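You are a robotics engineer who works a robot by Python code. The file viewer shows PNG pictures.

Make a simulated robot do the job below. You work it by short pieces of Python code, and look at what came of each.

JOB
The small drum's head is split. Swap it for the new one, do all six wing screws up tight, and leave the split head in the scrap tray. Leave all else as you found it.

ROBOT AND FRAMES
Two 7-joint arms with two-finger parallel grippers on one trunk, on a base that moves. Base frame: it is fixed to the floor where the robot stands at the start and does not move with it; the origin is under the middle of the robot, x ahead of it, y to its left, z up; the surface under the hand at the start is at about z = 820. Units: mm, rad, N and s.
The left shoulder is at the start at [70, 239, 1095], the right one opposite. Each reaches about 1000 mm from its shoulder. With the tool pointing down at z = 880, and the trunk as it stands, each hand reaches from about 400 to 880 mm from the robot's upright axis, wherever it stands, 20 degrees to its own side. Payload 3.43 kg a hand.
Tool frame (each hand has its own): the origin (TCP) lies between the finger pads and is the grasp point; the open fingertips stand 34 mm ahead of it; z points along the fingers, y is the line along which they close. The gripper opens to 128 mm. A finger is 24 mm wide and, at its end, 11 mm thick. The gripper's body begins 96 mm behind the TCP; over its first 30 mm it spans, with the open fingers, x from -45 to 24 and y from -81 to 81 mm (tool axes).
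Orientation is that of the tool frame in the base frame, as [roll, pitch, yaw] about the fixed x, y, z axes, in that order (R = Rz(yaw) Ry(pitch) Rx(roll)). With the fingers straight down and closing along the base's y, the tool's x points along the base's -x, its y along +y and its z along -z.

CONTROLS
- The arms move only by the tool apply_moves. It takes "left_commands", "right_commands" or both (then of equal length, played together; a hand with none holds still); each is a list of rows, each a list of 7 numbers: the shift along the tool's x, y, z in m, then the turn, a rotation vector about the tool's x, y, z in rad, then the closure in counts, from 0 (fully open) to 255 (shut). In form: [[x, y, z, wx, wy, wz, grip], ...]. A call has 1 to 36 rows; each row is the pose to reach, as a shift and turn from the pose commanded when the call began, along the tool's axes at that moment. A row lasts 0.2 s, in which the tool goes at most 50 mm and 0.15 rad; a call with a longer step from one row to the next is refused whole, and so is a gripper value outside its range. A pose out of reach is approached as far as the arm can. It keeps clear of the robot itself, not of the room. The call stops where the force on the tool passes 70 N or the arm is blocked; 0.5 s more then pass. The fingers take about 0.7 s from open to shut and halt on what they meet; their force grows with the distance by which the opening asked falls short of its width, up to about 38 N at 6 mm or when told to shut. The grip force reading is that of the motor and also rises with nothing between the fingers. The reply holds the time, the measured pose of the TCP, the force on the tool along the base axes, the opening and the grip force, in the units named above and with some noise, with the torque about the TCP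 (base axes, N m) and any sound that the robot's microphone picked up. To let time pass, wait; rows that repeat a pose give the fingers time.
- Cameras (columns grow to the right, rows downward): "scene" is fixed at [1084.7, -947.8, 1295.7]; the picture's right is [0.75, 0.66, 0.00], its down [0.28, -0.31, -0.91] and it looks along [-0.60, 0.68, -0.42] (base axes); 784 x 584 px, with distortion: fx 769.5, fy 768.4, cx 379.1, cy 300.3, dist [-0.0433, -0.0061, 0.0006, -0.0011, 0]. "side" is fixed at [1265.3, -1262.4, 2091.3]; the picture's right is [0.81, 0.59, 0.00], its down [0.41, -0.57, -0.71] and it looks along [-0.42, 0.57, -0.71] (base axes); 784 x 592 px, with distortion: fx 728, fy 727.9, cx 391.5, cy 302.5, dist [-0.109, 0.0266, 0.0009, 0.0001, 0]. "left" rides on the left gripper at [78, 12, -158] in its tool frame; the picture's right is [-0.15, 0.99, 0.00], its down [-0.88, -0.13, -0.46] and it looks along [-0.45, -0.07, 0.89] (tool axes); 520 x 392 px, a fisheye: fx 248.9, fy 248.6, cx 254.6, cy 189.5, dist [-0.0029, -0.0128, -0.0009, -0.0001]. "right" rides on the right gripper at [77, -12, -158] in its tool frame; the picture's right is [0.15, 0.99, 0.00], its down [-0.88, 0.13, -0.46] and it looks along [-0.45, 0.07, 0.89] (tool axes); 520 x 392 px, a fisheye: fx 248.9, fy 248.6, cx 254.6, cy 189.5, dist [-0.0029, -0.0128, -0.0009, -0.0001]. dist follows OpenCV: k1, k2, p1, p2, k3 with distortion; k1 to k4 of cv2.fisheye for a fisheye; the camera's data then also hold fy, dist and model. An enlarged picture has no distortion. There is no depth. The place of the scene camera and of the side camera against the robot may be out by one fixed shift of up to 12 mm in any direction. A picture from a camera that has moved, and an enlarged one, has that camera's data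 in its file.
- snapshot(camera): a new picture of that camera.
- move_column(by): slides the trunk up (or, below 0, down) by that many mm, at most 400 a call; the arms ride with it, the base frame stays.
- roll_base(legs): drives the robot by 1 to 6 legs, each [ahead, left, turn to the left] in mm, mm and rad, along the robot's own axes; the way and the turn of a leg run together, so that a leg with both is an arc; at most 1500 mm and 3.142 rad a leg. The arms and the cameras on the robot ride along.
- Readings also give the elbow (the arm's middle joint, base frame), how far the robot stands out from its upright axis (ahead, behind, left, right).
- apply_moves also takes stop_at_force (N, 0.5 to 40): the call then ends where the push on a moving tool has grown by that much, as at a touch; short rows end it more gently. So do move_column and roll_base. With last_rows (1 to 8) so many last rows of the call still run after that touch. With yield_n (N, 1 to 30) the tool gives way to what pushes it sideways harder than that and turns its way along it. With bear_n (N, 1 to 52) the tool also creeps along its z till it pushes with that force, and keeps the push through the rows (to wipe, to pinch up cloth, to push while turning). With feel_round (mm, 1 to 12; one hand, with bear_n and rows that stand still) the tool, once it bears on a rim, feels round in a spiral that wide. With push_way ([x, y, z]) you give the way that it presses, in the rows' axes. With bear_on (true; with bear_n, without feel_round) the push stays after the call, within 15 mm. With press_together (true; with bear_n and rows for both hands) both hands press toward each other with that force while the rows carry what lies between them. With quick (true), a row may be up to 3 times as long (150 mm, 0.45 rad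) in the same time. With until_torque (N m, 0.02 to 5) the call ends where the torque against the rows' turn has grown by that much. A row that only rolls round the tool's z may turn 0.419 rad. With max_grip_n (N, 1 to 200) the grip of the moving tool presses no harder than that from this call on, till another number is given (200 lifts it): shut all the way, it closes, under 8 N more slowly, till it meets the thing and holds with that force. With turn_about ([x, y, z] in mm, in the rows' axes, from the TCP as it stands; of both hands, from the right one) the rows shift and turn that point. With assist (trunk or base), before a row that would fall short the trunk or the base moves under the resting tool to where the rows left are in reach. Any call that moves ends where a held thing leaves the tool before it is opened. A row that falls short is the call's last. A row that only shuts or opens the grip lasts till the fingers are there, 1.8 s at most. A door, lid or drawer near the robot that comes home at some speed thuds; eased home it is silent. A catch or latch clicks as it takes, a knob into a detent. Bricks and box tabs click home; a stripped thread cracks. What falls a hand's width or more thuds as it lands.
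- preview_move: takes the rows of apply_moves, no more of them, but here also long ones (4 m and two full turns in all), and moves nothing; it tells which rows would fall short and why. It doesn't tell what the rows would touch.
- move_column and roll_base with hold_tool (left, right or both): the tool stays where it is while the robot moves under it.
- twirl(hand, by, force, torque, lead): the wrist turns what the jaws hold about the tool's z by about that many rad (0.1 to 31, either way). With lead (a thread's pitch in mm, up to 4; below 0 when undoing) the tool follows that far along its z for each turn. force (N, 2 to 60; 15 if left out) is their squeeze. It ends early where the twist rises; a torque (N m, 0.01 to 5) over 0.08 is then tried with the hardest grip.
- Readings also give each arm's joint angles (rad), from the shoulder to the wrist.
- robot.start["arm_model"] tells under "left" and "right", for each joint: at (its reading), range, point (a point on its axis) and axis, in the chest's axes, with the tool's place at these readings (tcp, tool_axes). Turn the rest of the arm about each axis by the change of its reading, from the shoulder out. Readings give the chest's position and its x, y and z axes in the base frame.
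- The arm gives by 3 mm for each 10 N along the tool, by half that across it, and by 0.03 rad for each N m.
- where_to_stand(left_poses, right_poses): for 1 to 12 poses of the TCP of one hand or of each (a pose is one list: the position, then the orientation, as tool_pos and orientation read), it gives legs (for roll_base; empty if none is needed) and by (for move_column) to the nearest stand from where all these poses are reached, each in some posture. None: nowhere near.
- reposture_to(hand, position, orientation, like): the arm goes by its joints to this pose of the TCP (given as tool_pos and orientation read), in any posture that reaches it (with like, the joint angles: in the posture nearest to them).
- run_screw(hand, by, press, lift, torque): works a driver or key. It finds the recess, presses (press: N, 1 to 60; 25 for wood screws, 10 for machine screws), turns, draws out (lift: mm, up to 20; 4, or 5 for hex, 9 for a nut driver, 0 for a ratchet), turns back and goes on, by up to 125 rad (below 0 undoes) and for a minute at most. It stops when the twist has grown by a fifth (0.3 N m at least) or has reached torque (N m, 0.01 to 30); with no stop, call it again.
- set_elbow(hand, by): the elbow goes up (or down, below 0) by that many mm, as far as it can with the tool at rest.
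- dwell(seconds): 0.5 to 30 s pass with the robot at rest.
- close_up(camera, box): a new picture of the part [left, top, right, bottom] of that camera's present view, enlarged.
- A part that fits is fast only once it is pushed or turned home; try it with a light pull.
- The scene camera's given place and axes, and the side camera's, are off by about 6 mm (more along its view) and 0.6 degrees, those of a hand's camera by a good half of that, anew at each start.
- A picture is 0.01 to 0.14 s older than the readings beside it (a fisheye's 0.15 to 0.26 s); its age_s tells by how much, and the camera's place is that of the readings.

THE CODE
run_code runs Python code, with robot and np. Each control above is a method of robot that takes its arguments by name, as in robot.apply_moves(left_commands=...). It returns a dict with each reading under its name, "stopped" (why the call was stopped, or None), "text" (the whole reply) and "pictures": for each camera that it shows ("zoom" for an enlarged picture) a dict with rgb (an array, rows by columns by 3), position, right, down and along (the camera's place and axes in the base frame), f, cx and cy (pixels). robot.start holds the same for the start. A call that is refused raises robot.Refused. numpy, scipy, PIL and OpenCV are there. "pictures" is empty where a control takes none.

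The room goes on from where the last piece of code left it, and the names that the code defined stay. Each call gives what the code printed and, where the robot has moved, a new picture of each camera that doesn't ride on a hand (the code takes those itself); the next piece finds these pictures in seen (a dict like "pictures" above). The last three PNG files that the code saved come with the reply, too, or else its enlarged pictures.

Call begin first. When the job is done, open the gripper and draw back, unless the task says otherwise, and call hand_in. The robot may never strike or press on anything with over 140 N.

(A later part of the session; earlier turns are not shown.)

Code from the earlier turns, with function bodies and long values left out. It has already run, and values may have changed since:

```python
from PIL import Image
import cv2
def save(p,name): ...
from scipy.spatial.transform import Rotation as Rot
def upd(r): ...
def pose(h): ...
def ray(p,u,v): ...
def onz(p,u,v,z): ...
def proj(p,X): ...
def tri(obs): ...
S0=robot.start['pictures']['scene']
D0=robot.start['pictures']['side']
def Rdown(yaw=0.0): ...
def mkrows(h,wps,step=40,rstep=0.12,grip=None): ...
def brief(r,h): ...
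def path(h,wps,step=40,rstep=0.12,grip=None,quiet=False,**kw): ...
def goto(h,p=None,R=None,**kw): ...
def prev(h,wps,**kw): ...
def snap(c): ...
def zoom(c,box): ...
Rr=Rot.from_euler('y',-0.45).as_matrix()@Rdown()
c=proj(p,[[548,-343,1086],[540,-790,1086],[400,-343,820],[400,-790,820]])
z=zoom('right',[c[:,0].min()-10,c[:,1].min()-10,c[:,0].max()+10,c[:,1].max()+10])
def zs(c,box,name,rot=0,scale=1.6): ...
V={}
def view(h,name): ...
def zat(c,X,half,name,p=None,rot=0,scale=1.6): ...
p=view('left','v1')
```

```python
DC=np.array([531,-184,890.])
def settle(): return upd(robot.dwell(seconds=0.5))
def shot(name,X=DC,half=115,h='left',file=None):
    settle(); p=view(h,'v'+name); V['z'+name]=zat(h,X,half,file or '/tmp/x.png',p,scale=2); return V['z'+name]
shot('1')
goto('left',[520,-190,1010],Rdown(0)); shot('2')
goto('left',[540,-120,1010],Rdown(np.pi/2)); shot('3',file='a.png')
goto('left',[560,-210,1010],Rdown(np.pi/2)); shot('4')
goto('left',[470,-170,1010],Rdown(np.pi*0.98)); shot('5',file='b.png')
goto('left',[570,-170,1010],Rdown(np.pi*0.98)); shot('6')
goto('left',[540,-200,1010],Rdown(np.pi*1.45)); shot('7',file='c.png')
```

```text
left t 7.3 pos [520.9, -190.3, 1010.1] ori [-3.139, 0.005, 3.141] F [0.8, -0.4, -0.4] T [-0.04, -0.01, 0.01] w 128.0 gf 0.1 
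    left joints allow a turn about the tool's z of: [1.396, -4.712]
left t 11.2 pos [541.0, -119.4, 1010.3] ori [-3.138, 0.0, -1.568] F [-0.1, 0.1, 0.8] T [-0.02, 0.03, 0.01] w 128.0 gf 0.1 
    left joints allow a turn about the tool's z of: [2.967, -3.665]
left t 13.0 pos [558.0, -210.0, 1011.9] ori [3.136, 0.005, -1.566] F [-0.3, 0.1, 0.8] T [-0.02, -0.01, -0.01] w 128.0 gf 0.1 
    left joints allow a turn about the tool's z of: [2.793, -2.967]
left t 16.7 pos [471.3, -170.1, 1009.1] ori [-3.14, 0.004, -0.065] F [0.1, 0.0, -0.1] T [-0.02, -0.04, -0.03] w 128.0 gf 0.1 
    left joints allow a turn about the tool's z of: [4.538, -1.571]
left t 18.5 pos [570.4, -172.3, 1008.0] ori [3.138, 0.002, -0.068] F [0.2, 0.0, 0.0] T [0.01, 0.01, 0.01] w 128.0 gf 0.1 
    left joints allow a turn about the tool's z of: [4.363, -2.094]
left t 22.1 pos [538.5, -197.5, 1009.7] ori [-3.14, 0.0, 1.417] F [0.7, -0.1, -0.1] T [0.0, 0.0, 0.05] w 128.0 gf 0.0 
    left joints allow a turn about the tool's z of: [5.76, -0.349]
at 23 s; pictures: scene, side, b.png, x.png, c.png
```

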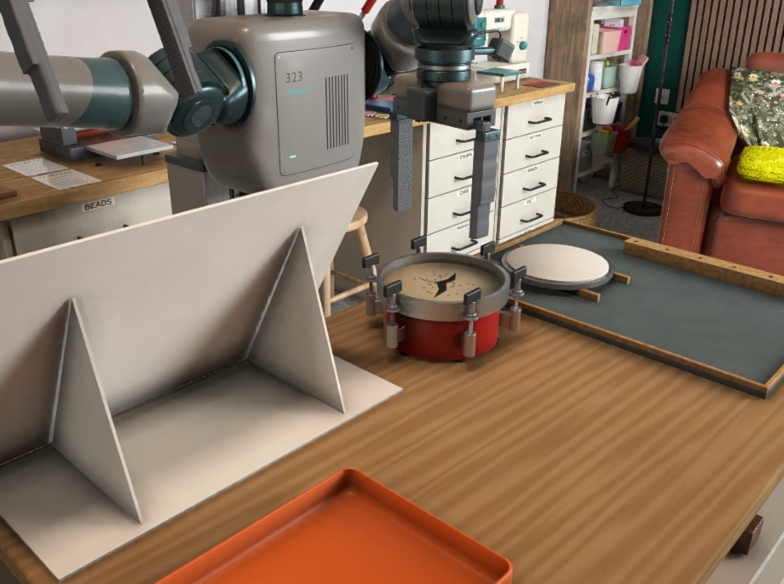

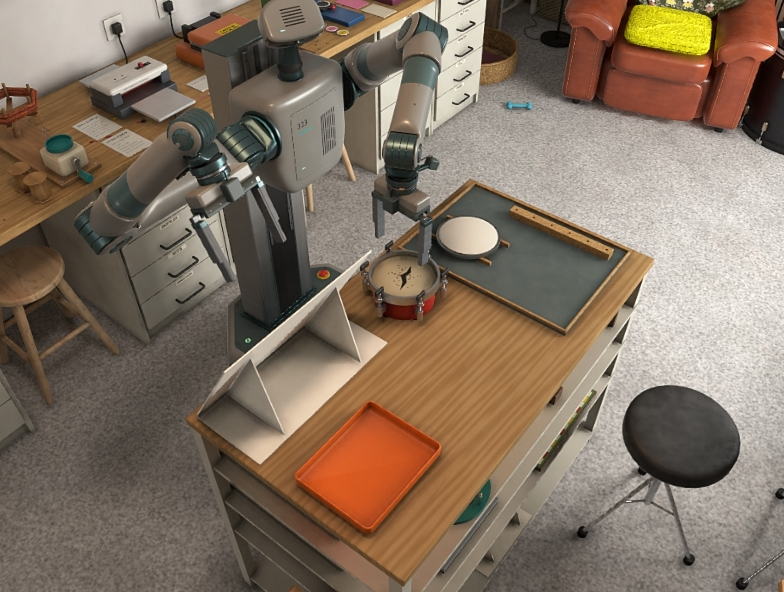

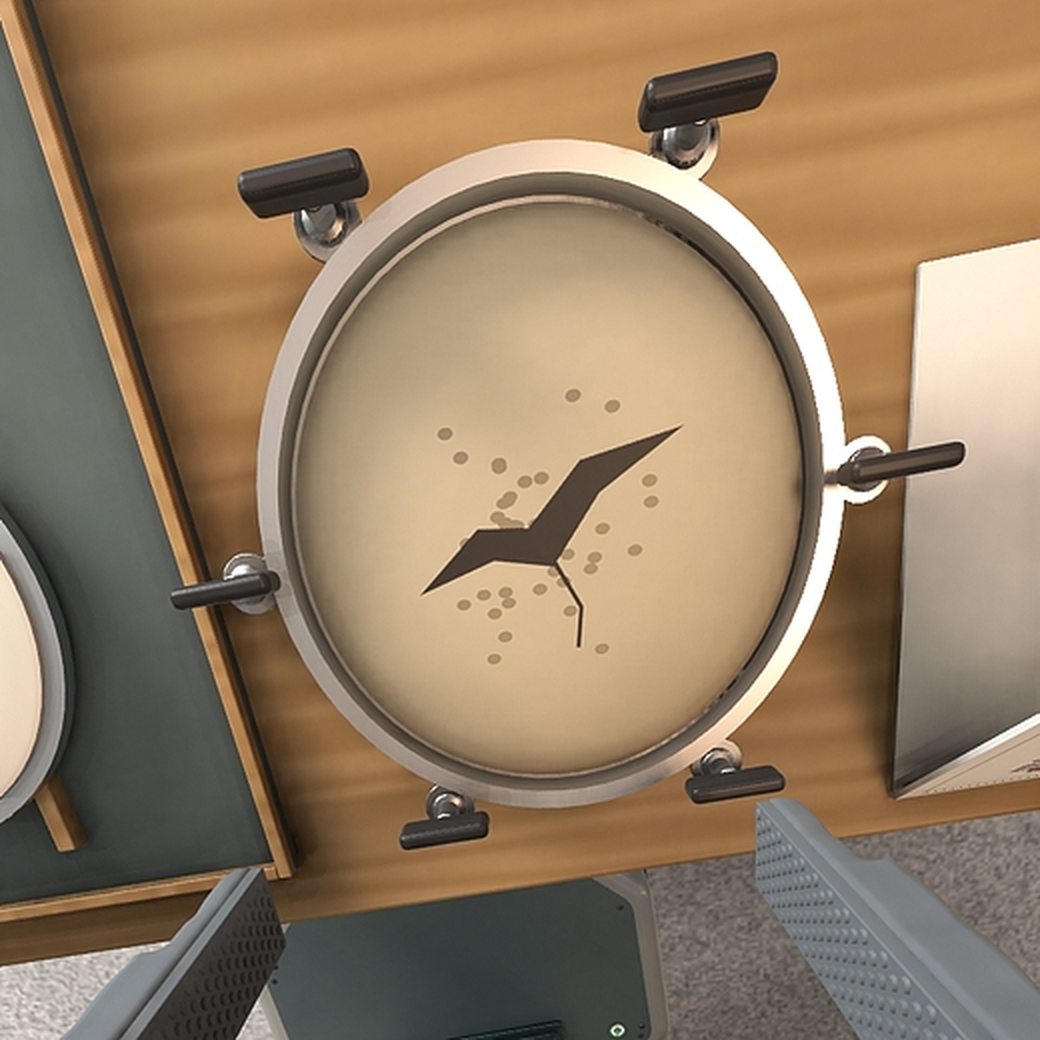

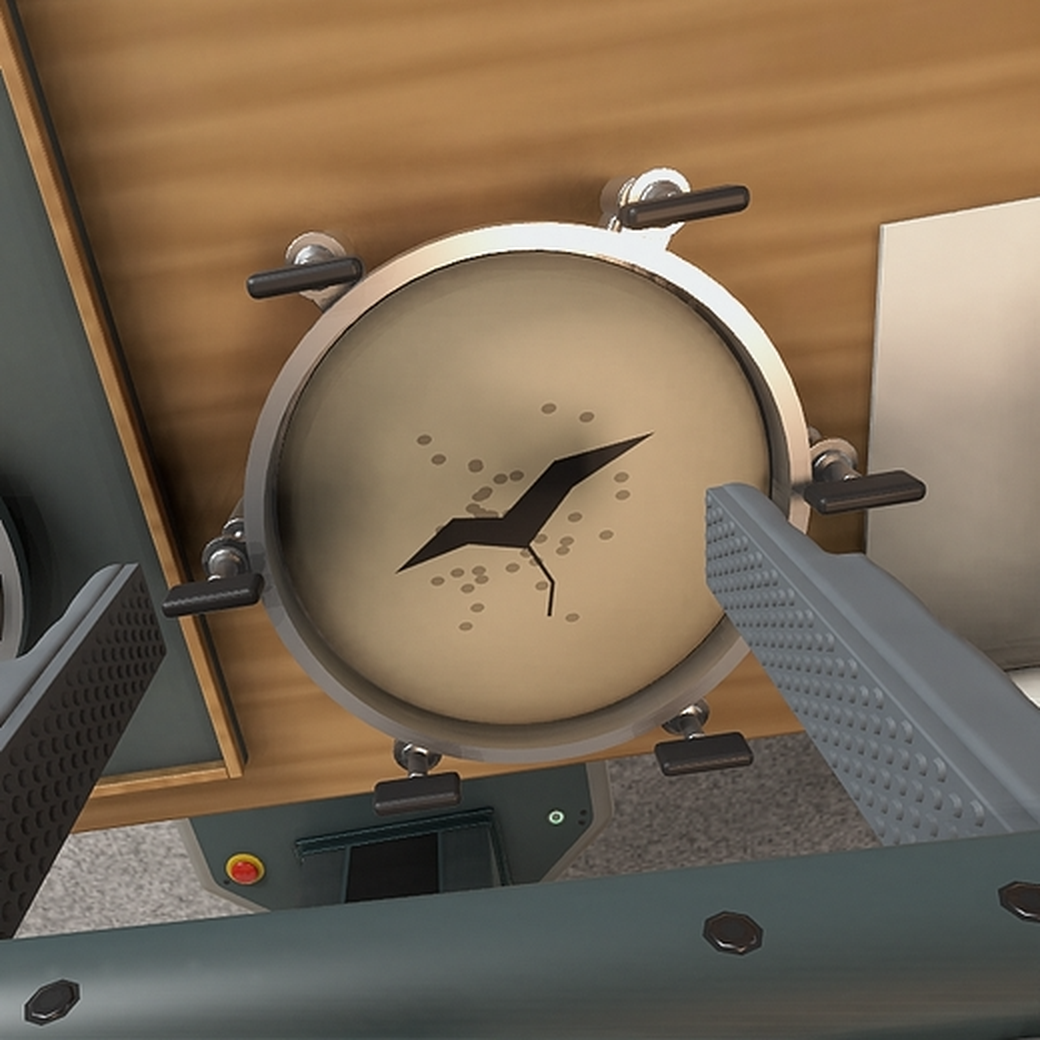

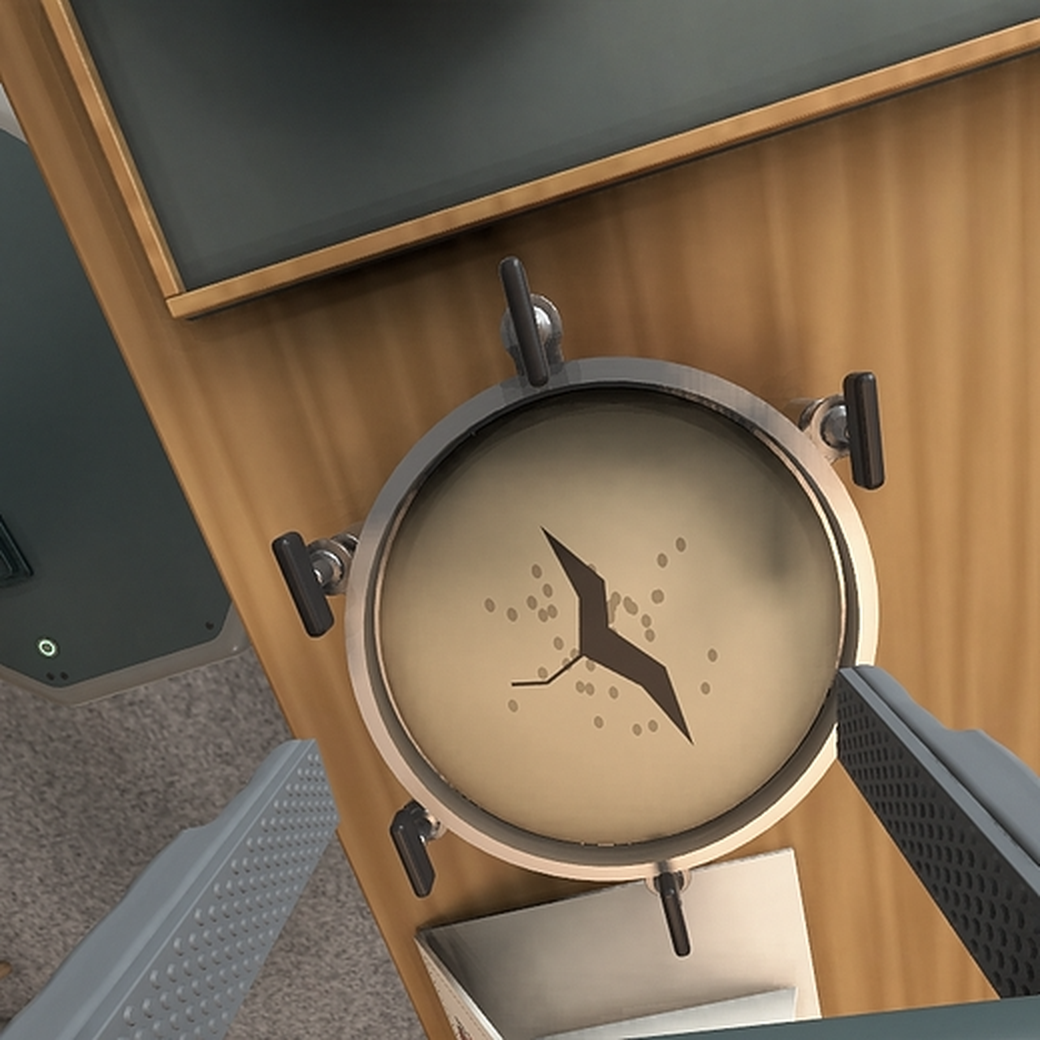

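```python
def Rt(ax,a): return Rot.from_euler(ax,a).as_matrix()
goto('left',[560,-130,1000],Rt('x',-0.4)@Rdown(np.pi*1.0)); shot('8')
goto('left',[560,-160,1010],Rt('y',0.45)@Rdown(np.pi*0.5)); shot('9')
goto('left',[540,-170,1010],Rt('y',-0.3)@Rdown(0.3)); shot('10',file='a.png')
def ortho(p,c,half,z,res=5):
    n=int(2*half*res); g=(np.arange(n)+0.5)/res-half
    # picture: right = -y (robot's right), up = +x
    XX=c[0]-g[:,None]+0*g[None,:]; YY=c[1]-g[None,:]+0*g[:,None]
    P=np.stack([XX.ravel(),YY.ravel(),np.full(n*n,z,float)],1)
    uv=proj(p,P).astype(np.float32).reshape(n,n,2)
    return cv2.remap(p['rgb'],uv[...,0],uv[...,1],cv2.INTER_CUBIC)
def o2w(u,v,c,half,z,res=5): return np.array([c[0]-((v+0.5)/res-half),c[1]-((u+0.5)/res-half),z])
ims=[ortho(V['z%d'%i],DC,50,888,4) for i in range(1,11)]
Image.fromarray(np.vstack([np.hstack(ims[:5]),np.hstack(ims[5:])])).save('b.png')
```

```text
left t 25.9 pos [562.0, -130.7, 1002.1] ori [2.74, 0.002, 0.0] F [-0.2, 0.0, 0.3] T [-0.02, 0.01, 0.01] w 128.0 gf 0.1 
    left joints allow a turn about the tool's z of: [4.363, -2.618]
left t 29.8 pos [558.4, -159.5, 1009.4] ori [2.697, 0.006, -1.566] F [-1.0, 0.0, 0.0] T [0.01, 0.03, -0.01] w 128.0 gf 0.1 
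    left joints allow a turn about the tool's z of: [2.618, -3.665]
left t 33.4 pos [540.6, -168.4, 1010.0] ori [-3.047, 0.288, -2.834] F [-0.2, 0.3, 0.3] T [-0.01, -0.01, 0.0] w 128.0 gf 0.1 
    left joints allow a turn about the tool's z of: [1.745, -4.189]
at 34 s; pictures: scene, side, x.png, a.png, b.png
```

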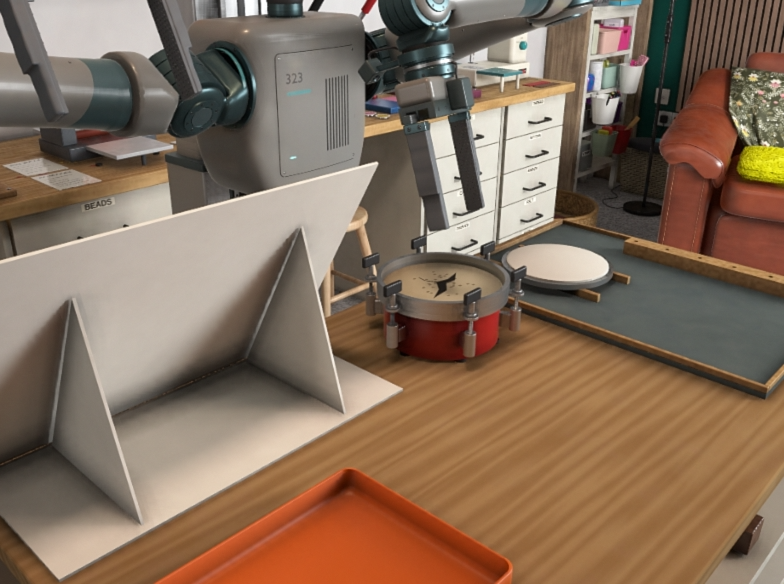

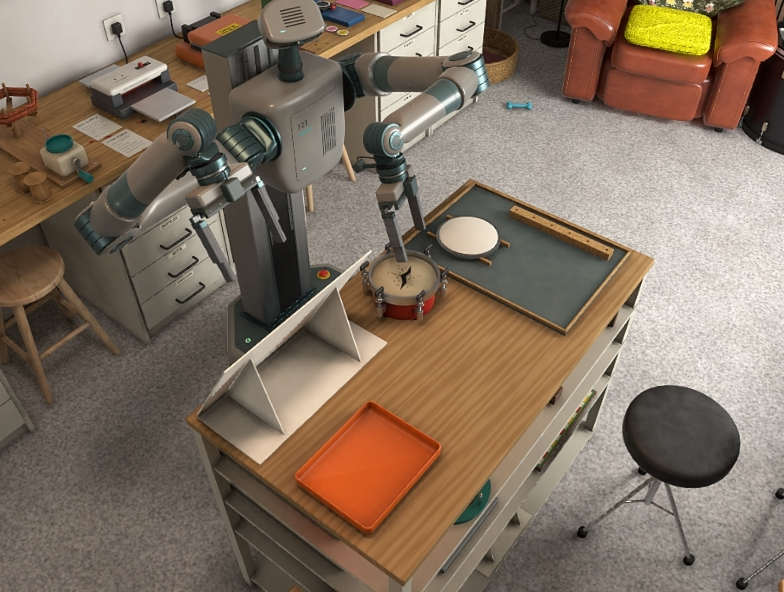

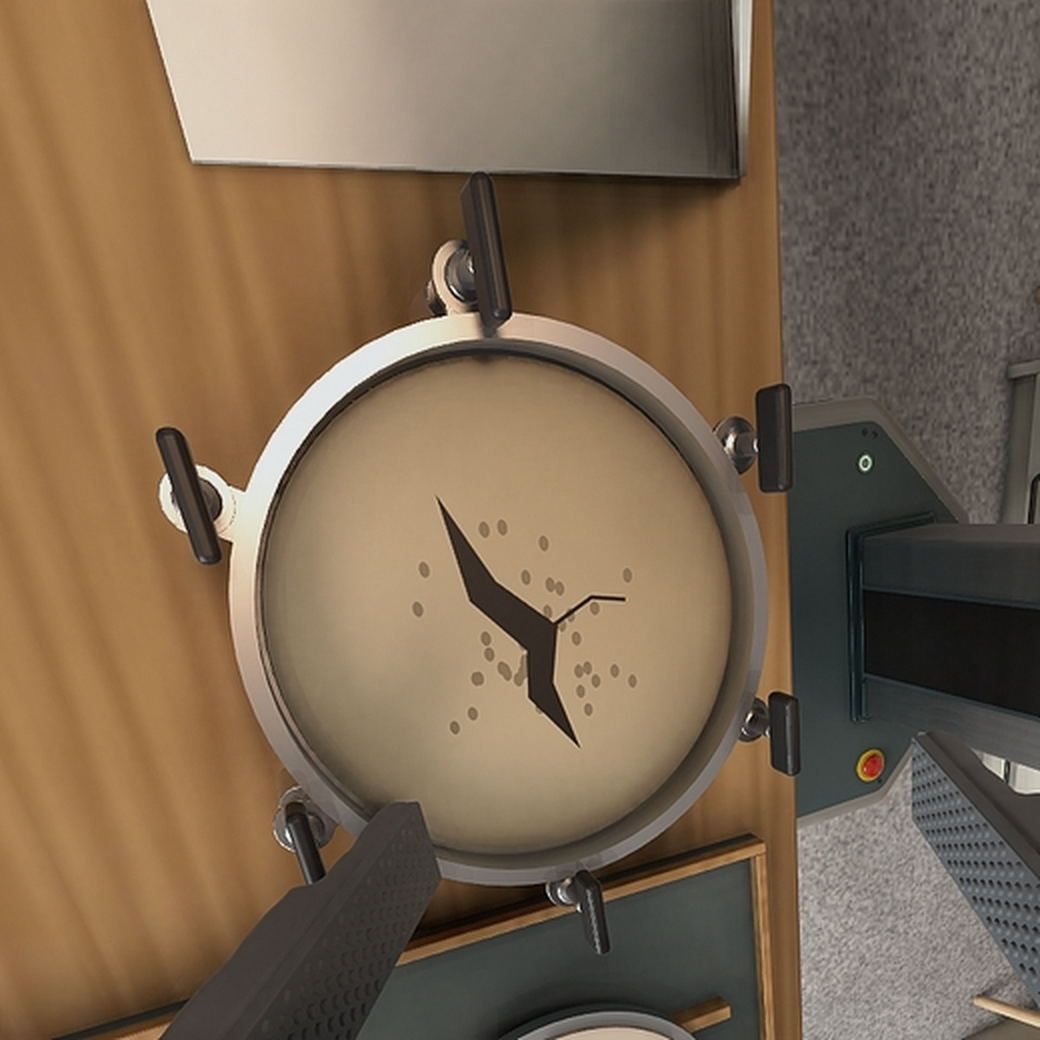

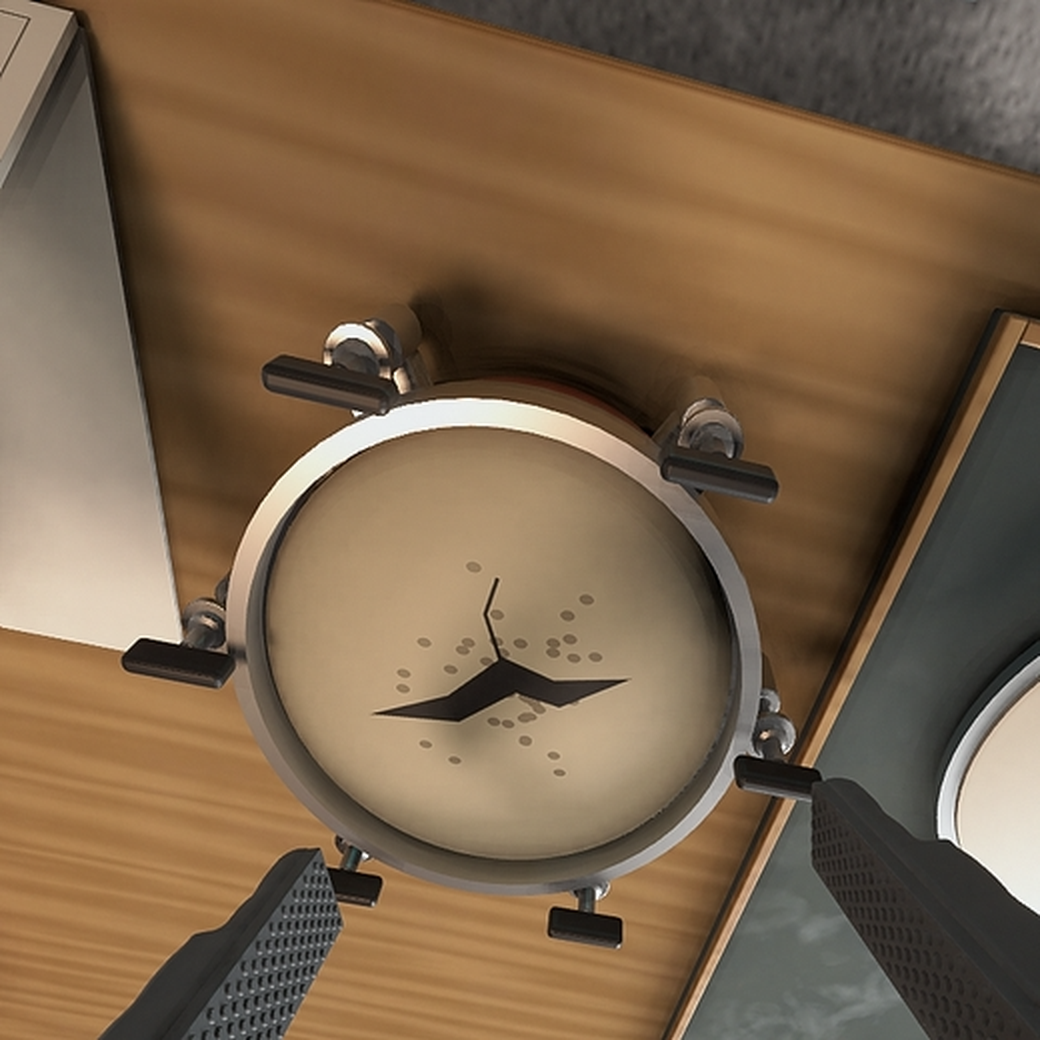

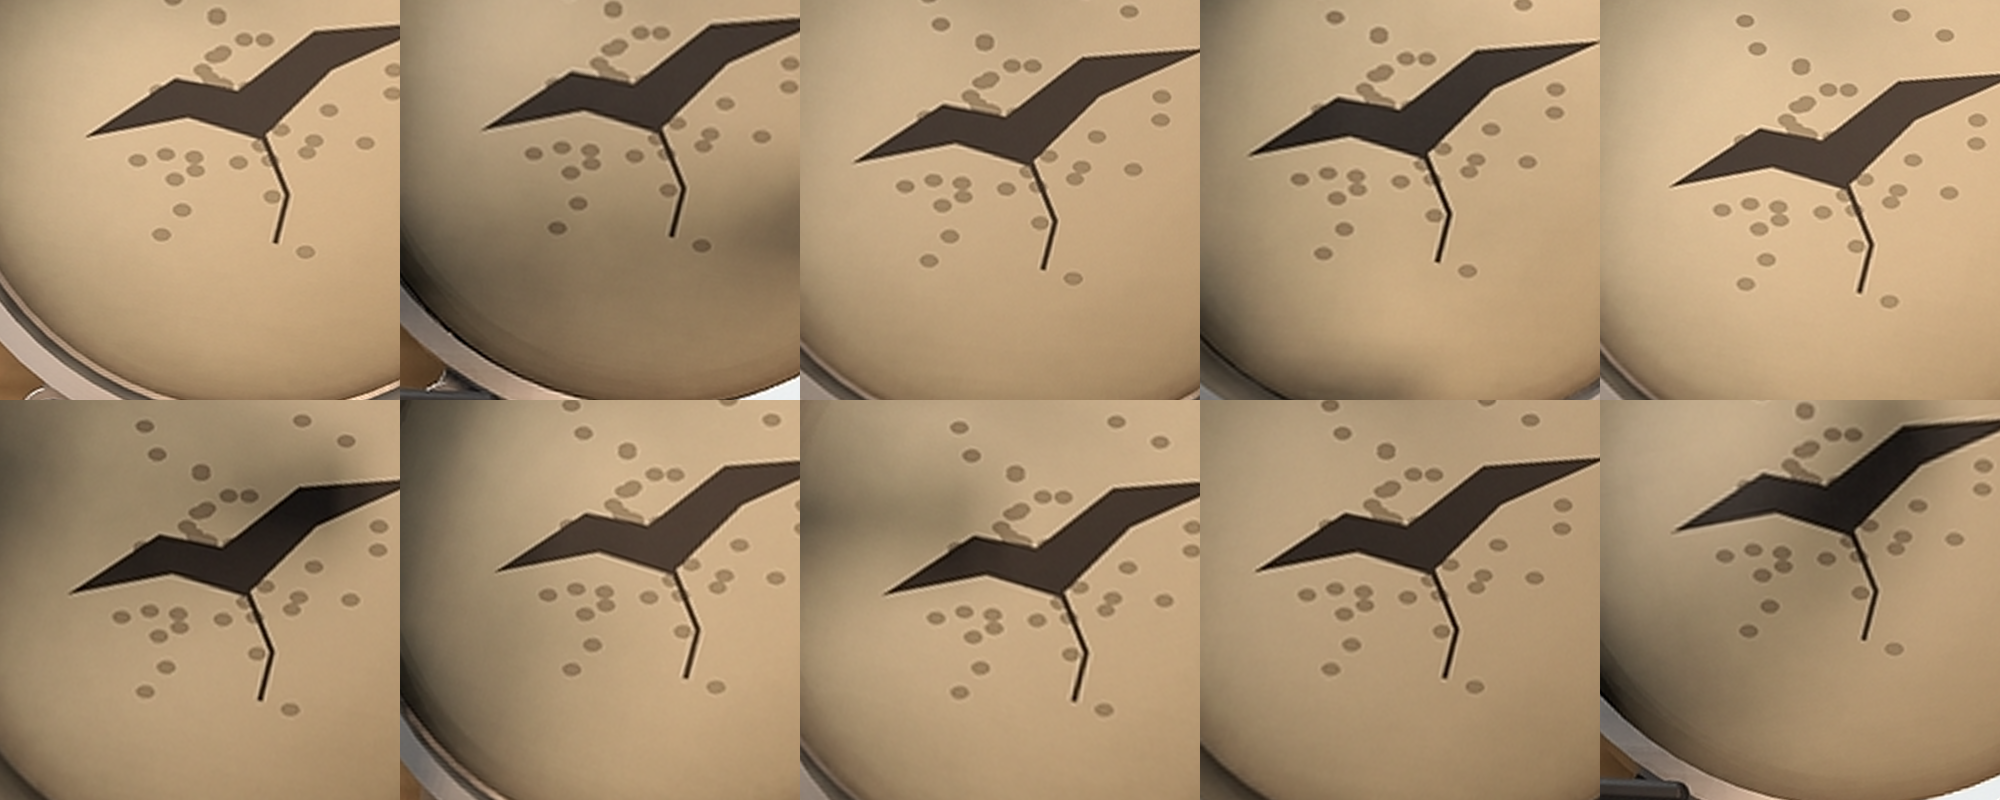

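```python
from scipy.optimize import least_squares
from scipy import ndimage as ndi
C1=np.array([548,-196,888.])
def dots(p,c=C1,z=888):
    im=ortho(p,c,60,z,6); g=cv2.cvtColor(im,cv2.COLOR_RGB2GRAY).astype(np.float32)
    bg=cv2.morphologyEx(cv2.GaussianBlur(g,(0,0),2),cv2.MORPH_CLOSE,cv2.getStructuringElement(cv2.MORPH_ELLIPSE,(41,41)))
    ratio=cv2.GaussianBlur(g,(0,0),1)/cv2.GaussianBlur(bg,(0,0),5)
    m=ratio<0.87
    lab,n=ndi.label(m); out=[]
    for i in range(1,n+1):
        ys,xs=np.nonzero(lab==i)
        if 250<len(ys)<560 and np.ptp(xs)<34 and np.ptp(ys)<30:
            out.append(o2w(xs.mean(),ys.mean(),c,60,z,6))
    return np.array(out)
DD=[dots(V['z%d'%i]) for i in range(1,11)]
print([len(d) for d in DD])
def match(A,B,tol=1.3):
    best=None
    for a in A:
        for b in B:
            t=b-a
            if np.linalg.norm(t)>22: continue
            d=np.linalg.norm((A+t)[:,None]-B[None],axis=2); s=(d.min(1)<tol).sum()
            if best is None or s>best[0]: best=(s,t,d)
    s,t,d=best
    return [(i,int(d[i].argmin())) for i in range(len(A)) if d[i].min()<tol],t
ref=DD[2]; OBS=[]
for k,d in enumerate(DD):
    m,t=match(ref,d); print(k+1,len(m),t)
    for i,j in m: OBS.append((k+1,i,proj(V['z%d'%(k+1)],d[j])[0]))
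def camR(p): return np.stack([p['right'],p['down'],p['along']],1)
def corr(p,x):
    q=dict(p); R=camR(p); R2=R@Rot.from_rotvec(x[3:6]).as_matrix()
    q['position']=np.array(p['position'])+R@x[:3]; q['right'],q['down'],q['along']=R2.T
    return q
# check that zoom pictures keep the camera's axes
print(camR(V['z1']),camR(V['v1']),V['z1']['f'],V['z1']['cx'],V['z1']['cy'])
```

```text
[19, 18, 20, 18, 19, 20, 19, 19, 19, 19]
1 19 [ 6.535 -8.001  0.   ]
2 17 [ 8.293 -7.152  0.   ]
3 20 [0. 0. 0.]
4 17 [1.747 1.499 0.   ]
5 19 [-6.077 -3.983  0.   ]
6 19 [-7.428 -4.21   0.   ]
7 19 [ -2.166 -10.639   0.   ]
8 18 [-7.702 -7.756  0.   ]
9 19 [-2.192 -0.336  0.   ]
10 19 [ 7.917 -5.328  0.   ]
[[ 0.146  0.881  0.45 ]
 [ 0.989 -0.13  -0.066]
 [ 0.001  0.454 -0.891]] [[ 0.146  0.881  0.45 ]
 [ 0.989 -0.13  -0.066]
 [ 0.001  0.454 -0.891]] 396.4 275.7 479.5
at 34 s; pictures: none, as the robot has not moved
```

```python
# extra hand-picked features at other depths (pixels in the 2x pictures)
def px(u,v,s=2): return ((u+0.5)/s-0.5,(v+0.5)/s-0.5)
EX={'bc':[(1,216.5,801),(5,919,263.5),(6,882,225),(7,792,849),(9,192,160),(10,185,657)][:5],
    'led':[(5,617,1030),(6,556,817),(7,47,647),(9,865,463)]}
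n0=len(ref)
obs=list(OBS); P0=list(ref)
for name,l in EX.items():
    X,e=tri([(V['z%d'%k],*px(u,v)) for k,u,v in l]); print(name,X,e)
    for k,u,v in l: obs.append((k,len(P0),np.array(px(u,v))))
    P0.append(X)
P0=np.array(P0)
def res(w):
    x=w[:6]; P=w[6:].reshape(-1,3); out=[]
    cs={k:corr(V['z%d'%k],x) for k in range(1,11)}
    for k,i,uv in obs: out+=list((proj(cs[k],P[i])[0]-uv)*(1 if i<n0 else 2))
    return np.r_[out,x[:3]/10,x[3:]/0.02]
s=least_squares(res,np.r_[np.zeros(6),P0.ravel()])
XL=s.x[:6]; print(XL,np.degrees(XL[3:]),np.sqrt(np.mean(s.fun**2)))
PP=s.x[6:].reshape(-1,3); print(PP)
rr=s.fun[:-6].reshape(-1,2)
for k in range(1,11): print(k,rr[[j for j,o in enumerate(obs) if o[0]==k and o[1]<n0]].mean(0))
print(rr[-9:]/2)
```

```text
bc [ 599.244 -330.229  840.678] [4.83, 6.05, 0.48, 1.51, 2.73]
led [ -60.107 -194.41   295.279] [3.92, 1.08, 1.91, 4.31]
[ 0.086 -2.383 -5.721  0.004  0.002 -0.005] [ 0.212  0.119 -0.304] 1.1153660915596266
[[    582.653    -210.636     895.094]
 [    581.076    -171.896     895.128]
 [    577.691    -221.477     895.086]
 [    574.176    -174.969     895.125]
 [    563.879    -192.704     894.338]
 [    563.831    -197.797     894.324]
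 [    556.718    -229.675     895.062]
 [    550.951    -229.432     895.084]
 [    546.755    -213.697     895.058]
 [    541.643    -202.288     895.08 ]
 [    538.687    -222.749     895.027]
 [    535.708    -173.404     895.05 ]
 [    534.17     -166.469     895.028]
 [    533.714    -191.402     895.027]
 [    529.527    -175.667     895.016]
 [    525.401    -199.785     894.614]
 [    521.93     -177.523     895.004]
 [    515.863    -172.432     894.977]
 [    511.696    -208.099     894.957]
 [ 171778.1   -252730.393 1234944.505]
 [    603.075    -341.59      819.854]
 [   -111.879    -199.836     222.514]]
1 [ 1.69  -1.815]
2 [-0.618 -1.902]
3 [-1.197  0.197]
4 [ 0.982 -0.424]
5 [ 0.842 -0.098]
6 [-0.3   -0.542]
7 [0.069 2.009]
8 [-0.676 -0.761]
9 [-0.325  1.11 ]
10 [-0.575  1.71 ]
[[ 0.93  -1.242]
 [ 1.677  0.309]
 [-0.797 -0.23 ]
 [ 0.131  1.386]
 [-0.762  0.874]
 [ 0.508  0.828]
 [-0.437 -0.353]
 [ 0.014  0.521]
 [-0.525  0.471]]
at 34 s; pictures: none, as the robot has not moved
```

```python
import time
t0=time.time()
for i in range(5):
    r=robot.snapshot(camera='left'); p=r['pictures']['left']
    print([k for k in r.keys()] if i==0 else '',p['position'],p['along'],p['right'])
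for i in range(5):
    r=settle(); print(r['left_tool_pos'],r['left_orientation'],r['left_joint angles'],r['chest position'],r['robot x, y, heading'])
print(time.time()-t0)
print(r['text'])
```

```text
['stopped', 'text', 'taken', 'pictures'] [ 418.8 -178.7 1138.1] [ 0.694  0.061 -0.717] [-0.139  0.989 -0.051]
 [ 418.8 -178.7 1138.1] [ 0.694  0.061 -0.717] [-0.139  0.989 -0.051]
 [ 418.8 -178.7 1138.1] [ 0.694  0.061 -0.717] [-0.139  0.989 -0.051]
 [ 418.8 -178.7 1138.1] [ 0.694  0.061 -0.717] [-0.139  0.989 -0.051]
 [ 418.8 -178.7 1138.1] [ 0.694  0.061 -0.717] [-0.139  0.989 -0.051]
[540.6, -168.4, 1010.0] [-3.046, 0.287, -2.83] [1.937, -0.079, -1.593, 1.599, -1.511, 1.534, -1.168] [3.6, -3.3, 1094.2] [0.8, 2.3, 0.0]
[540.6, -168.4, 1010.1] [-3.046, 0.287, -2.83] [1.937, -0.079, -1.593, 1.599, -1.511, 1.534, -1.168] [3.6, -3.3, 1094.2] [0.8, 2.3, 0.0]
[540.6, -168.4, 1010.1] [-3.046, 0.287, -2.83] [1.937, -0.079, -1.593, 1.599, -1.511, 1.534, -1.168] [3.6, -3.3, 1094.2] [0.8, 2.3, 0.0]
[540.6, -168.4, 1010.1] [-3.046, 0.287, -2.83] [1.937, -0.079, -1.593, 1.599, -1.511, 1.534, -1.168] [3.6, -3.3, 1094.2] [0.8, 2.3, 0.0]
[540.6, -168.4, 1010.1] [-3.046, 0.287, -2.83] [1.937, -0.079, -1.593, 1.599, -1.511, 1.534, -1.168] [3.6, -3.3, 1094.2] [0.8, 2.3, 0.0]
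5.482698678970337
clock: 36.4
left_tool_pos: [540.6, -168.4, 1010.1]
left_orientation: [-3.046, 0.287, -2.83]
left_contact_force: [-1.1, -0.3, 0.0]
left_mean force: [-0.2, -0.17, -0.09]
left_torque: [0.04, 0.02, -0.02]
left_grip_width: 128.0
left_gripper_force: 0.1
left_joint angles: [1.937, -0.079, -1.593, 1.599, -1.511, 1.534, -1.168]
left_elbow: [468.1, 173.7, 1240.7]
right_tool_pos: [438.7, -559.7, 1191.3]
right_orientation: [3.141, 0.446, 3.14]
right_contact_force: [1.1, 0.5, -0.7]
right_mean force: [-0.14, 0.26, -0.01]
right_torque: [0.04, -0.02, 0.04]
right_grip_width: 128.1
right_gripper_force: 0.1
right_joint angles: [2.573, 1.443, -1.714, 1.857, -1.386, 1.939, -2.698]
right_elbow: [119.5, -661.8, 1164.7]
trunk travel left (down, up): [-575.0, 365.0]
robot x, y, heading: [0.8, 2.3, 0.0]
stands out: [581.0, 299.0, 301.0, 733.0]
chest position: [3.6, -3.3, 1094.2]
chest axes: [[1.0, 0.0, -0.0031], [0.0, 1.0, 0.0027], [0.0031, -0.0027, 1.0]]
at 36 s; pictures: scene, side
```

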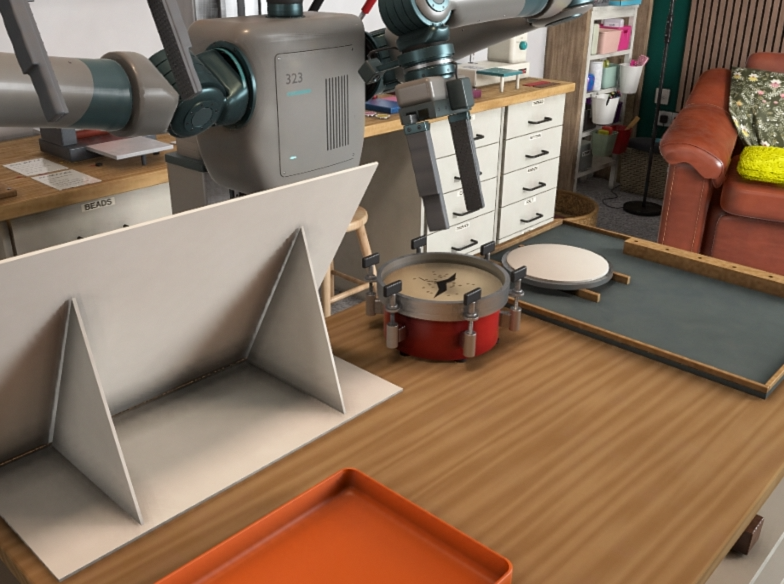

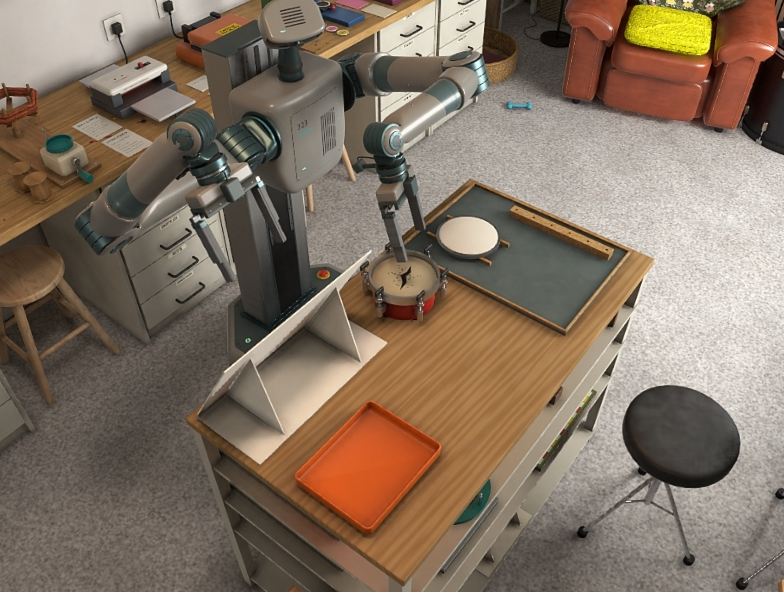

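```python
obs=[o for o in obs if o[1] not in (19,4,5,15)]
def corr2(p,x):
    q=corr(p,x); q['f']=p['f']*(1+x[6]); q['fy']=p['f']*(1+x[6]+x[7]); q['cx']=p['cx']+x[8]; q['cy']=p['cy']+x[9]; return q
def res2(w):
    x=w[:10]; P=w[10:].reshape(-1,3); out=[]
    cs={k:corr2(V['z%d'%k],x) for k in range(1,11)}
    for k,i,uv in obs: out+=list((proj(cs[k],P[i])[0]-uv)*(1 if i<n0 else 2))
    return np.r_[out,x[:3]/10,x[3:6]/0.02,x[6:8]/0.05,x[8:]/10]
s=least_squares(res2,np.r_[np.zeros(10),P0.ravel()])
print(s.x[:10],np.sqrt(np.mean(s.fun**2)))
rr=s.fun[:-10].reshape(-1,2)
for k in range(1,11): print(k,rr[[j for j,o in enumerate(obs) if o[0]==k and o[1]<n0]].mean(0),rr[[j for j,o in enumerate(obs) if o[0]==k and o[1]<n0]].std(0))
# per-view xy offsets of the head, with the simple correction
for k in range(1,11):
    q=corr(V['z%d'%k],XL)
    d=np.array([onz(q,*uv,895)-PP[i] for kk,i,uv in obs if kk==k and i<n0]); 
    tp,tR=V['z%d'%k]['tool']
    print(k,d.mean(0)[:2],tp, tR.T@(V['z%d'%k]['position']-tp), Rot.from_matrix(tR.T@camR(V['z%d'%k])).as_rotvec())
```

```text
[ -0.837  -8.69    9.247   0.044  -0.001   0.     -0.058   0.01   -1.824 -25.697] 0.9365129588669103
1 [ 1.543 -1.387] [0.154 0.178]
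2 [-0.38  -1.477] [0.209 0.296]
3 [-1.65   0.441] [0.159 0.375]
4 [ 0.713 -0.311] [0.147 0.218]
5 [ 0.369 -0.29 ] [0.122 0.203]
6 [-0.049  0.159] [0.074 0.033]
7 [0.607 1.7  ] [0.06  0.081]
8 [-0.696 -0.226] [0.052 0.104]
9 [-0.172  0.294] [0.229 0.195]
10 [-0.498  0.937] [0.063 0.214]
1 [ 0.923 -1.258] [ 607.9 -188.7 1011.8] [  75.375   10.492 -158.898] [-0.349 -0.406  1.68 ]
2 [1.445 0.214] [ 520.7 -190.2 1010.1] [  75.963   12.549 -158.835] [-0.354 -0.406  1.681]
3 [-0.786  0.014] [ 541.1 -119.4 1010.3] [  77.583   12.125 -159.315] [-0.352 -0.407  1.682]
4 [0.684 0.207] [ 558.4 -210.3 1011.8] [  76.878   10.541 -158.495] [-0.351 -0.407  1.683]
5 [0.046 0.553] [ 471.2 -170.2 1009.2] [  78.309    9.982 -157.515] [-0.353 -0.407  1.681]
6 [-0.443 -0.126] [ 570.6 -172.2 1008. ] [  77.469    9.074 -160.046] [-0.349 -0.405  1.683]
7 [0.335 1.386] [ 538.3 -197.5 1009.6] [  79.549   13.142 -159.942] [-0.348 -0.407  1.683]
8 [-0.651 -0.415] [ 562.3 -130.4 1002.1] [  76.444   11.242 -159.564] [-0.346 -0.407  1.68 ]
9 [-0.382 -0.665] [ 558.4 -159.8 1009.3] [  77.027   11.481 -159.041] [-0.349 -0.405  1.681]
10 [-1.348  0.262] [ 540.5 -168.4 1010.1] [  77.896   12.131 -158.386] [-0.348 -0.405  1.686]
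at 36 s; pictures: none, as the robot has not moved
```

```python
def mount(p,x):
    q=dict(p); tp,tR=p['tool']
    q['position']=tp+tR@x[:3]; q['right'],q['down'],q['along']=(tR@Rot.from_rotvec(x[3:6]).as_matrix()).T
    return q
x0=np.array([77.2,11.3,-159,-0.35,-0.406,1.682])
def res3(w):
    x=w[:6]; P=w[6:].reshape(-1,3); out=[]
    cs={k:mount(V['z%d'%k],x) for k in range(1,11)}
    for k,i,uv in obs: out+=list((proj(cs[k],P[i])[0]-uv)*(1 if i<n0 else 2))
    return np.r_[out,(x[:3]-x0[:3])/10,(x[3:6]-x0[3:])/0.02]
s=least_squares(res3,np.r_[x0,P0.ravel()])
ML=s.x[:6]; print(ML,np.sqrt(np.mean(s.fun**2)))
rr=s.fun[:-6].reshape(-1,2); PP3=s.x[6:].reshape(-1,3); print(PP3[[0,1,2,20,21]])
for k in range(1,11): print(k,rr[[j for j,o in enumerate(obs) if o[0]==k and o[1]<n0]].mean(0),rr[[j for j,o in enumerate(obs) if o[0]==k and o[1]<n0]].std(0))
print(rr[-9:]/2)
```

```text
[  82.7     12.508 -163.059   -0.349   -0.405    1.679] 0.8987178088057319
[[ 582.174 -211.569  895.854]
 [ 580.664 -172.913  895.798]
 [ 577.194 -222.357  895.874]
 [ 601.958 -342.154  821.074]
 [ -78.754 -198.345  269.041]]
1 [-1.178  0.971] [0.093 0.088]
2 [1.716 0.328] [0.04  0.072]
3 [ 0.576 -0.834] [0.088 0.094]
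4 [ 0.544 -0.603] [0.049 0.121]
5 [ 0.072 -0.162] [0.062 0.055]
6 [-2.099  0.259] [0.048 0.048]
7 [ 1.277 -0.044] [0.149 0.132]
8 [-0.097  0.499] [0.067 0.089]
9 [0.606 0.181] [0.072 0.02 ]
10 [-1.098 -0.703] [0.076 0.052]
[[-0.738  0.486]
 [ 0.532  0.528]
 [-1.567  0.167]
 [ 0.813  0.   ]
 [-0.081 -0.327]
 [ 0.903 -0.014]
 [-0.724 -0.374]
 [ 0.179 -0.142]
 [ 0.644  0.098]]
at 36 s; pictures: none, as the robot has not moved
```

```python
def blend(p,x,a,b):
    tp,tR=p['tool']; Rc=camR(p); Rm=Rot.from_rotvec(x0[3:]).as_matrix()
    # tool pose implied by the camera's data
    tR2=Rc@Rm.T; tp2=np.array(p['position'])-tR2@x0[:3]
    R=tR@Rot.from_rotvec(b*Rot.from_matrix(tR.T@tR2).as_rotvec()).as_matrix()
    q=dict(p); q['tool']=(tp+a*(tp2-tp),R)
    return mount(q,x)
def res4(w):
    x=w[:6]; P=w[8:].reshape(-1,3); out=[]
    cs={k:blend(V['z%d'%k],x,w[6],w[7]) for k in range(1,11)}
    for k,i,uv in obs: out+=list((proj(cs[k],P[i])[0]-uv)*(1 if i<n0 else 2))
    return np.r_[out,(x[:3]-x0[:3])/10,(x[3:6]-x0[3:])/0.02]
s=least_squares(res4,np.r_[x0,.5,.5,P0.ravel()])
print(s.x[:8],np.sqrt(np.mean(s.fun**2)))
rr=s.fun[:-6].reshape(-1,2); PP4=s.x[8:].reshape(-1,3); print(PP4[[0,1,2,20,21]])
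for k in range(1,11): 
    p=V['z%d'%k]; tp,tR=p['tool']; tR2=camR(p)@Rot.from_rotvec(x0[3:]).as_matrix().T; tp2=np.array(p['position'])-tR2@x0[:3]
    print(k,rr[[j for j,o in enumerate(obs) if o[0]==k and o[1]<n0]].mean(0),tp2-tp,1000*Rot.from_matrix(tR2@tR.T).as_rotvec())
```

```text
[  82.304   12.294 -163.033   -0.349   -0.404    1.678    0.441   -0.033] 0.5989189575013341
[[ 582.375 -211.113  895.933]
 [ 580.819 -172.469  895.881]
 [ 577.414 -221.912  895.948]
 [ 602.472 -341.426  821.44 ]
 [ -80.996 -198.956  264.898]]
1 [-0.142 -0.34 ] [ 1.738 -0.875 -0.141] [-1.439  0.735  2.071]
2 [ 0.892 -0.364] [1.661 1.72  0.004] [ 2.37  -2.557  1.232]
3 [-0.137 -0.315] [-0.897 -0.023  0.481] [ 2.277  0.752 -0.453]
4 [ 0.715 -0.367] [ 0.842  0.43  -0.447] [ 0.753  0.224 -1.554]
5 [ 0.505 -0.141] [ 0.826  1.087 -1.331] [-0.602  2.225  0.985]
6 [-1.294 -0.132] [0.606 2.216 0.945] [-0.371 -1.153 -0.864]
7 [0.65  0.835] [1.836 2.301 0.876] [ 1.355  1.428 -1.614]
8 [-0.419 -0.21 ] [-0.498  0.659  0.228] [ 3.304 -1.197  1.453]
9 [0.259 0.486] [-0.181  0.035  0.048] [-0.458 -0.413  1.215]
10 [-0.883  0.337] [-0.92   0.213 -1.128] [ 0.396  2.164 -3.482]
at 36 s; pictures: none, as the robot has not moved
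```

```python
def T4(p,R): T=np.eye(4); T[:3,:3]=R; T[:3,3]=p; return T
tg={2:([520,-190,1010],Rdown(0)),3:([540,-120,1010],Rdown(np.pi/2)),4:([560,-210,1010],Rdown(np.pi/2)),5:([470,-170,1010],Rdown(np.pi*.98)),6:([570,-170,1010],Rdown(np.pi*.98)),7:([540,-200,1010],Rdown(np.pi*1.45)),
8:([560,-130,1000],Rt('x',-0.4)@Rdown(np.pi)),9:([560,-160,1010],Rt('y',0.45)@Rdown(np.pi*0.5)),10:([540,-170,1010],Rt('y',-0.3)@Rdown(0.3))}
rel={1:np.eye(4)}
for k in range(2,11): rel[k]=rel[k-1]@np.linalg.inv(T4(*V['z%d'%(k-1)]['tool']))@T4(*tg[k])
def Tof(w,T0): return T0@T4(w[:3],Rot.from_rotvec(w[3:6]).as_matrix())
T1=T4(*V['z1']['tool'])
def camtool(p):
    tR2=camR(p)@Rot.from_rotvec(x0[3:]).as_matrix().T; return np.array(p['position'])-tR2@x0[:3],tR2
def f1(w):
    out=[]
    for k in range(1,11):
        T=Tof(w,T1)@rel[k]; tp,tR=V['z%d'%k]['tool']
        out+=list(tp-T[:3,3])+list(400*Rot.from_matrix(tR@T[:3,:3].T).as_rotvec())
    return np.array(out)
s1=least_squares(f1,np.zeros(6)); print(s1.x); print(s1.fun.reshape(-1,6)*[1,1,1,2.5,2.5,2.5])
CM={k:Tof(s1.x,T1)@rel[k] for k in rel}
def blend3(k,x,w):
    p=V['z%d'%k]; T=CM[k]; tp,tR=p['tool']; tp2,tR2=camtool(p); c,cR=T[:3,3],T[:3,:3]
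    R=cR@Rot.from_rotvec(w[2]*Rot.from_matrix(cR.T@tR).as_rotvec()+w[3]*Rot.from_matrix(cR.T@tR2).as_rotvec()).as_matrix()
    q=dict(p); q['tool']=(c+w[0]*(tp-c)+w[1]*(tp2-c),R); return mount(q,x)
def res5(w):
    x=w[:6]; P=w[10:].reshape(-1,3); out=[]
    cs={k:blend3(k,x,w[6:10]) for k in range(1,11)}
    for k,i,uv in obs: out+=list((proj(cs[k],P[i])[0]-uv)*(1 if i<n0 else 2))
    return np.r_[out,(x[:3]-x0[:3])/10,(x[3:6]-x0[3:])/0.02]
s=least_squares(res5,np.r_[x0,.3,.3,.3,.3,P0.ravel()])
print(s.x[:10],np.sqrt(np.mean(s.fun**2)))
rr=s.fun[:-6].reshape(-1,2); PP5=s.x[10:].reshape(-1,3); print(PP5[[0,1,2,20,21]])
for k in range(1,11): print(k,rr[[j for j,o in enumerate(obs) if o[0]==k and o[1]<n0]].mean(0))
```

```text
[-1.162 -0.098 -0.707  0.003 -0.001 -0.002]
[[-1.162  0.102 -0.705  3.237  0.741 -1.773]
 [-0.466  0.064 -0.545 -1.355 -0.262 -3.369]
 [ 0.87   0.599 -0.335 -3.337 -5.863 -0.57 ]
 [-0.778  0.287  1.878 -0.333 -2.27   4.229]
 [ 0.254 -0.287  0.864  3.315 -1.511  1.055]
 [ 0.853 -2.386 -0.986 -0.208 -0.285 -2.111]
 [-0.906  0.179 -1.389  1.026  1.135  1.173]
 [ 1.304 -0.185  0.756 -3.562  5.139  0.178]
 [-0.251  0.042  0.173  3.434  2.736  2.979]
 [ 0.282  1.585  0.289 -2.194  0.094 -0.394]]
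[  82.395   12.051 -162.872   -0.348   -0.401    1.672    0.337    0.047   -0.035    0.566] 0.4032377595809831
[[ 582.413 -211.37   894.805]
 [ 580.636 -172.631  894.797]
 [ 577.498 -222.23   894.816]
 [ 603.397 -341.795  820.696]
 [ -95.256 -203.354  244.414]]
1 [-0.363 -0.05 ]
2 [ 0.287 -0.205]
3 [-0.508 -0.258]
4 [0.451 0.249]
5 [ 0.575 -0.13 ]
6 [-0.65  -0.741]
7 [0.104 0.312]
8 [-0.192  0.435]
9 [0.362 0.286]
10 [-0.043 -0.026]
at 36 s; pictures: none, as the robot has not moved
```

```python
ML=s.x[:6].copy(); WB=s.x[6:10].copy()
CV={k:blend3(k,ML,WB) for k in range(1,11)}
W0=[tri([(CV[1],*px(*a)),(CV[5],*px(*b))]) for a,b in [((645,276),(445,830)),((822,616),(224,591)),((668,893),(303,183)),((392,919),(708,90)),((184,685),(902,464)),((267,324),(736,784))]]
for w in W0: print(w)
ims=[ortho(CV[k],[551,-194],125,903,3) for k in (1,4,5,7)]
Image.fromarray(np.vstack([np.hstack(ims[:2]),np.hstack(ims[2:])])).save('b.png')
```

```text
(array([ 462.693, -143.539,  902.034]), [0.44, 0.44])
(array([553.214, -97.639, 910.823]), [0.43, 0.43])
(array([ 637.525, -150.978,  911.949]), [0.54, 0.54])
(array([ 633.249, -250.2  ,  914.383]), [0.48, 0.48])
(array([ 545.99 , -296.638,  914.177]), [0.23, 0.23])
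(array([ 459.328, -246.665,  903.643]), [0.21, 0.21])
at 36 s; pictures: b.png
```

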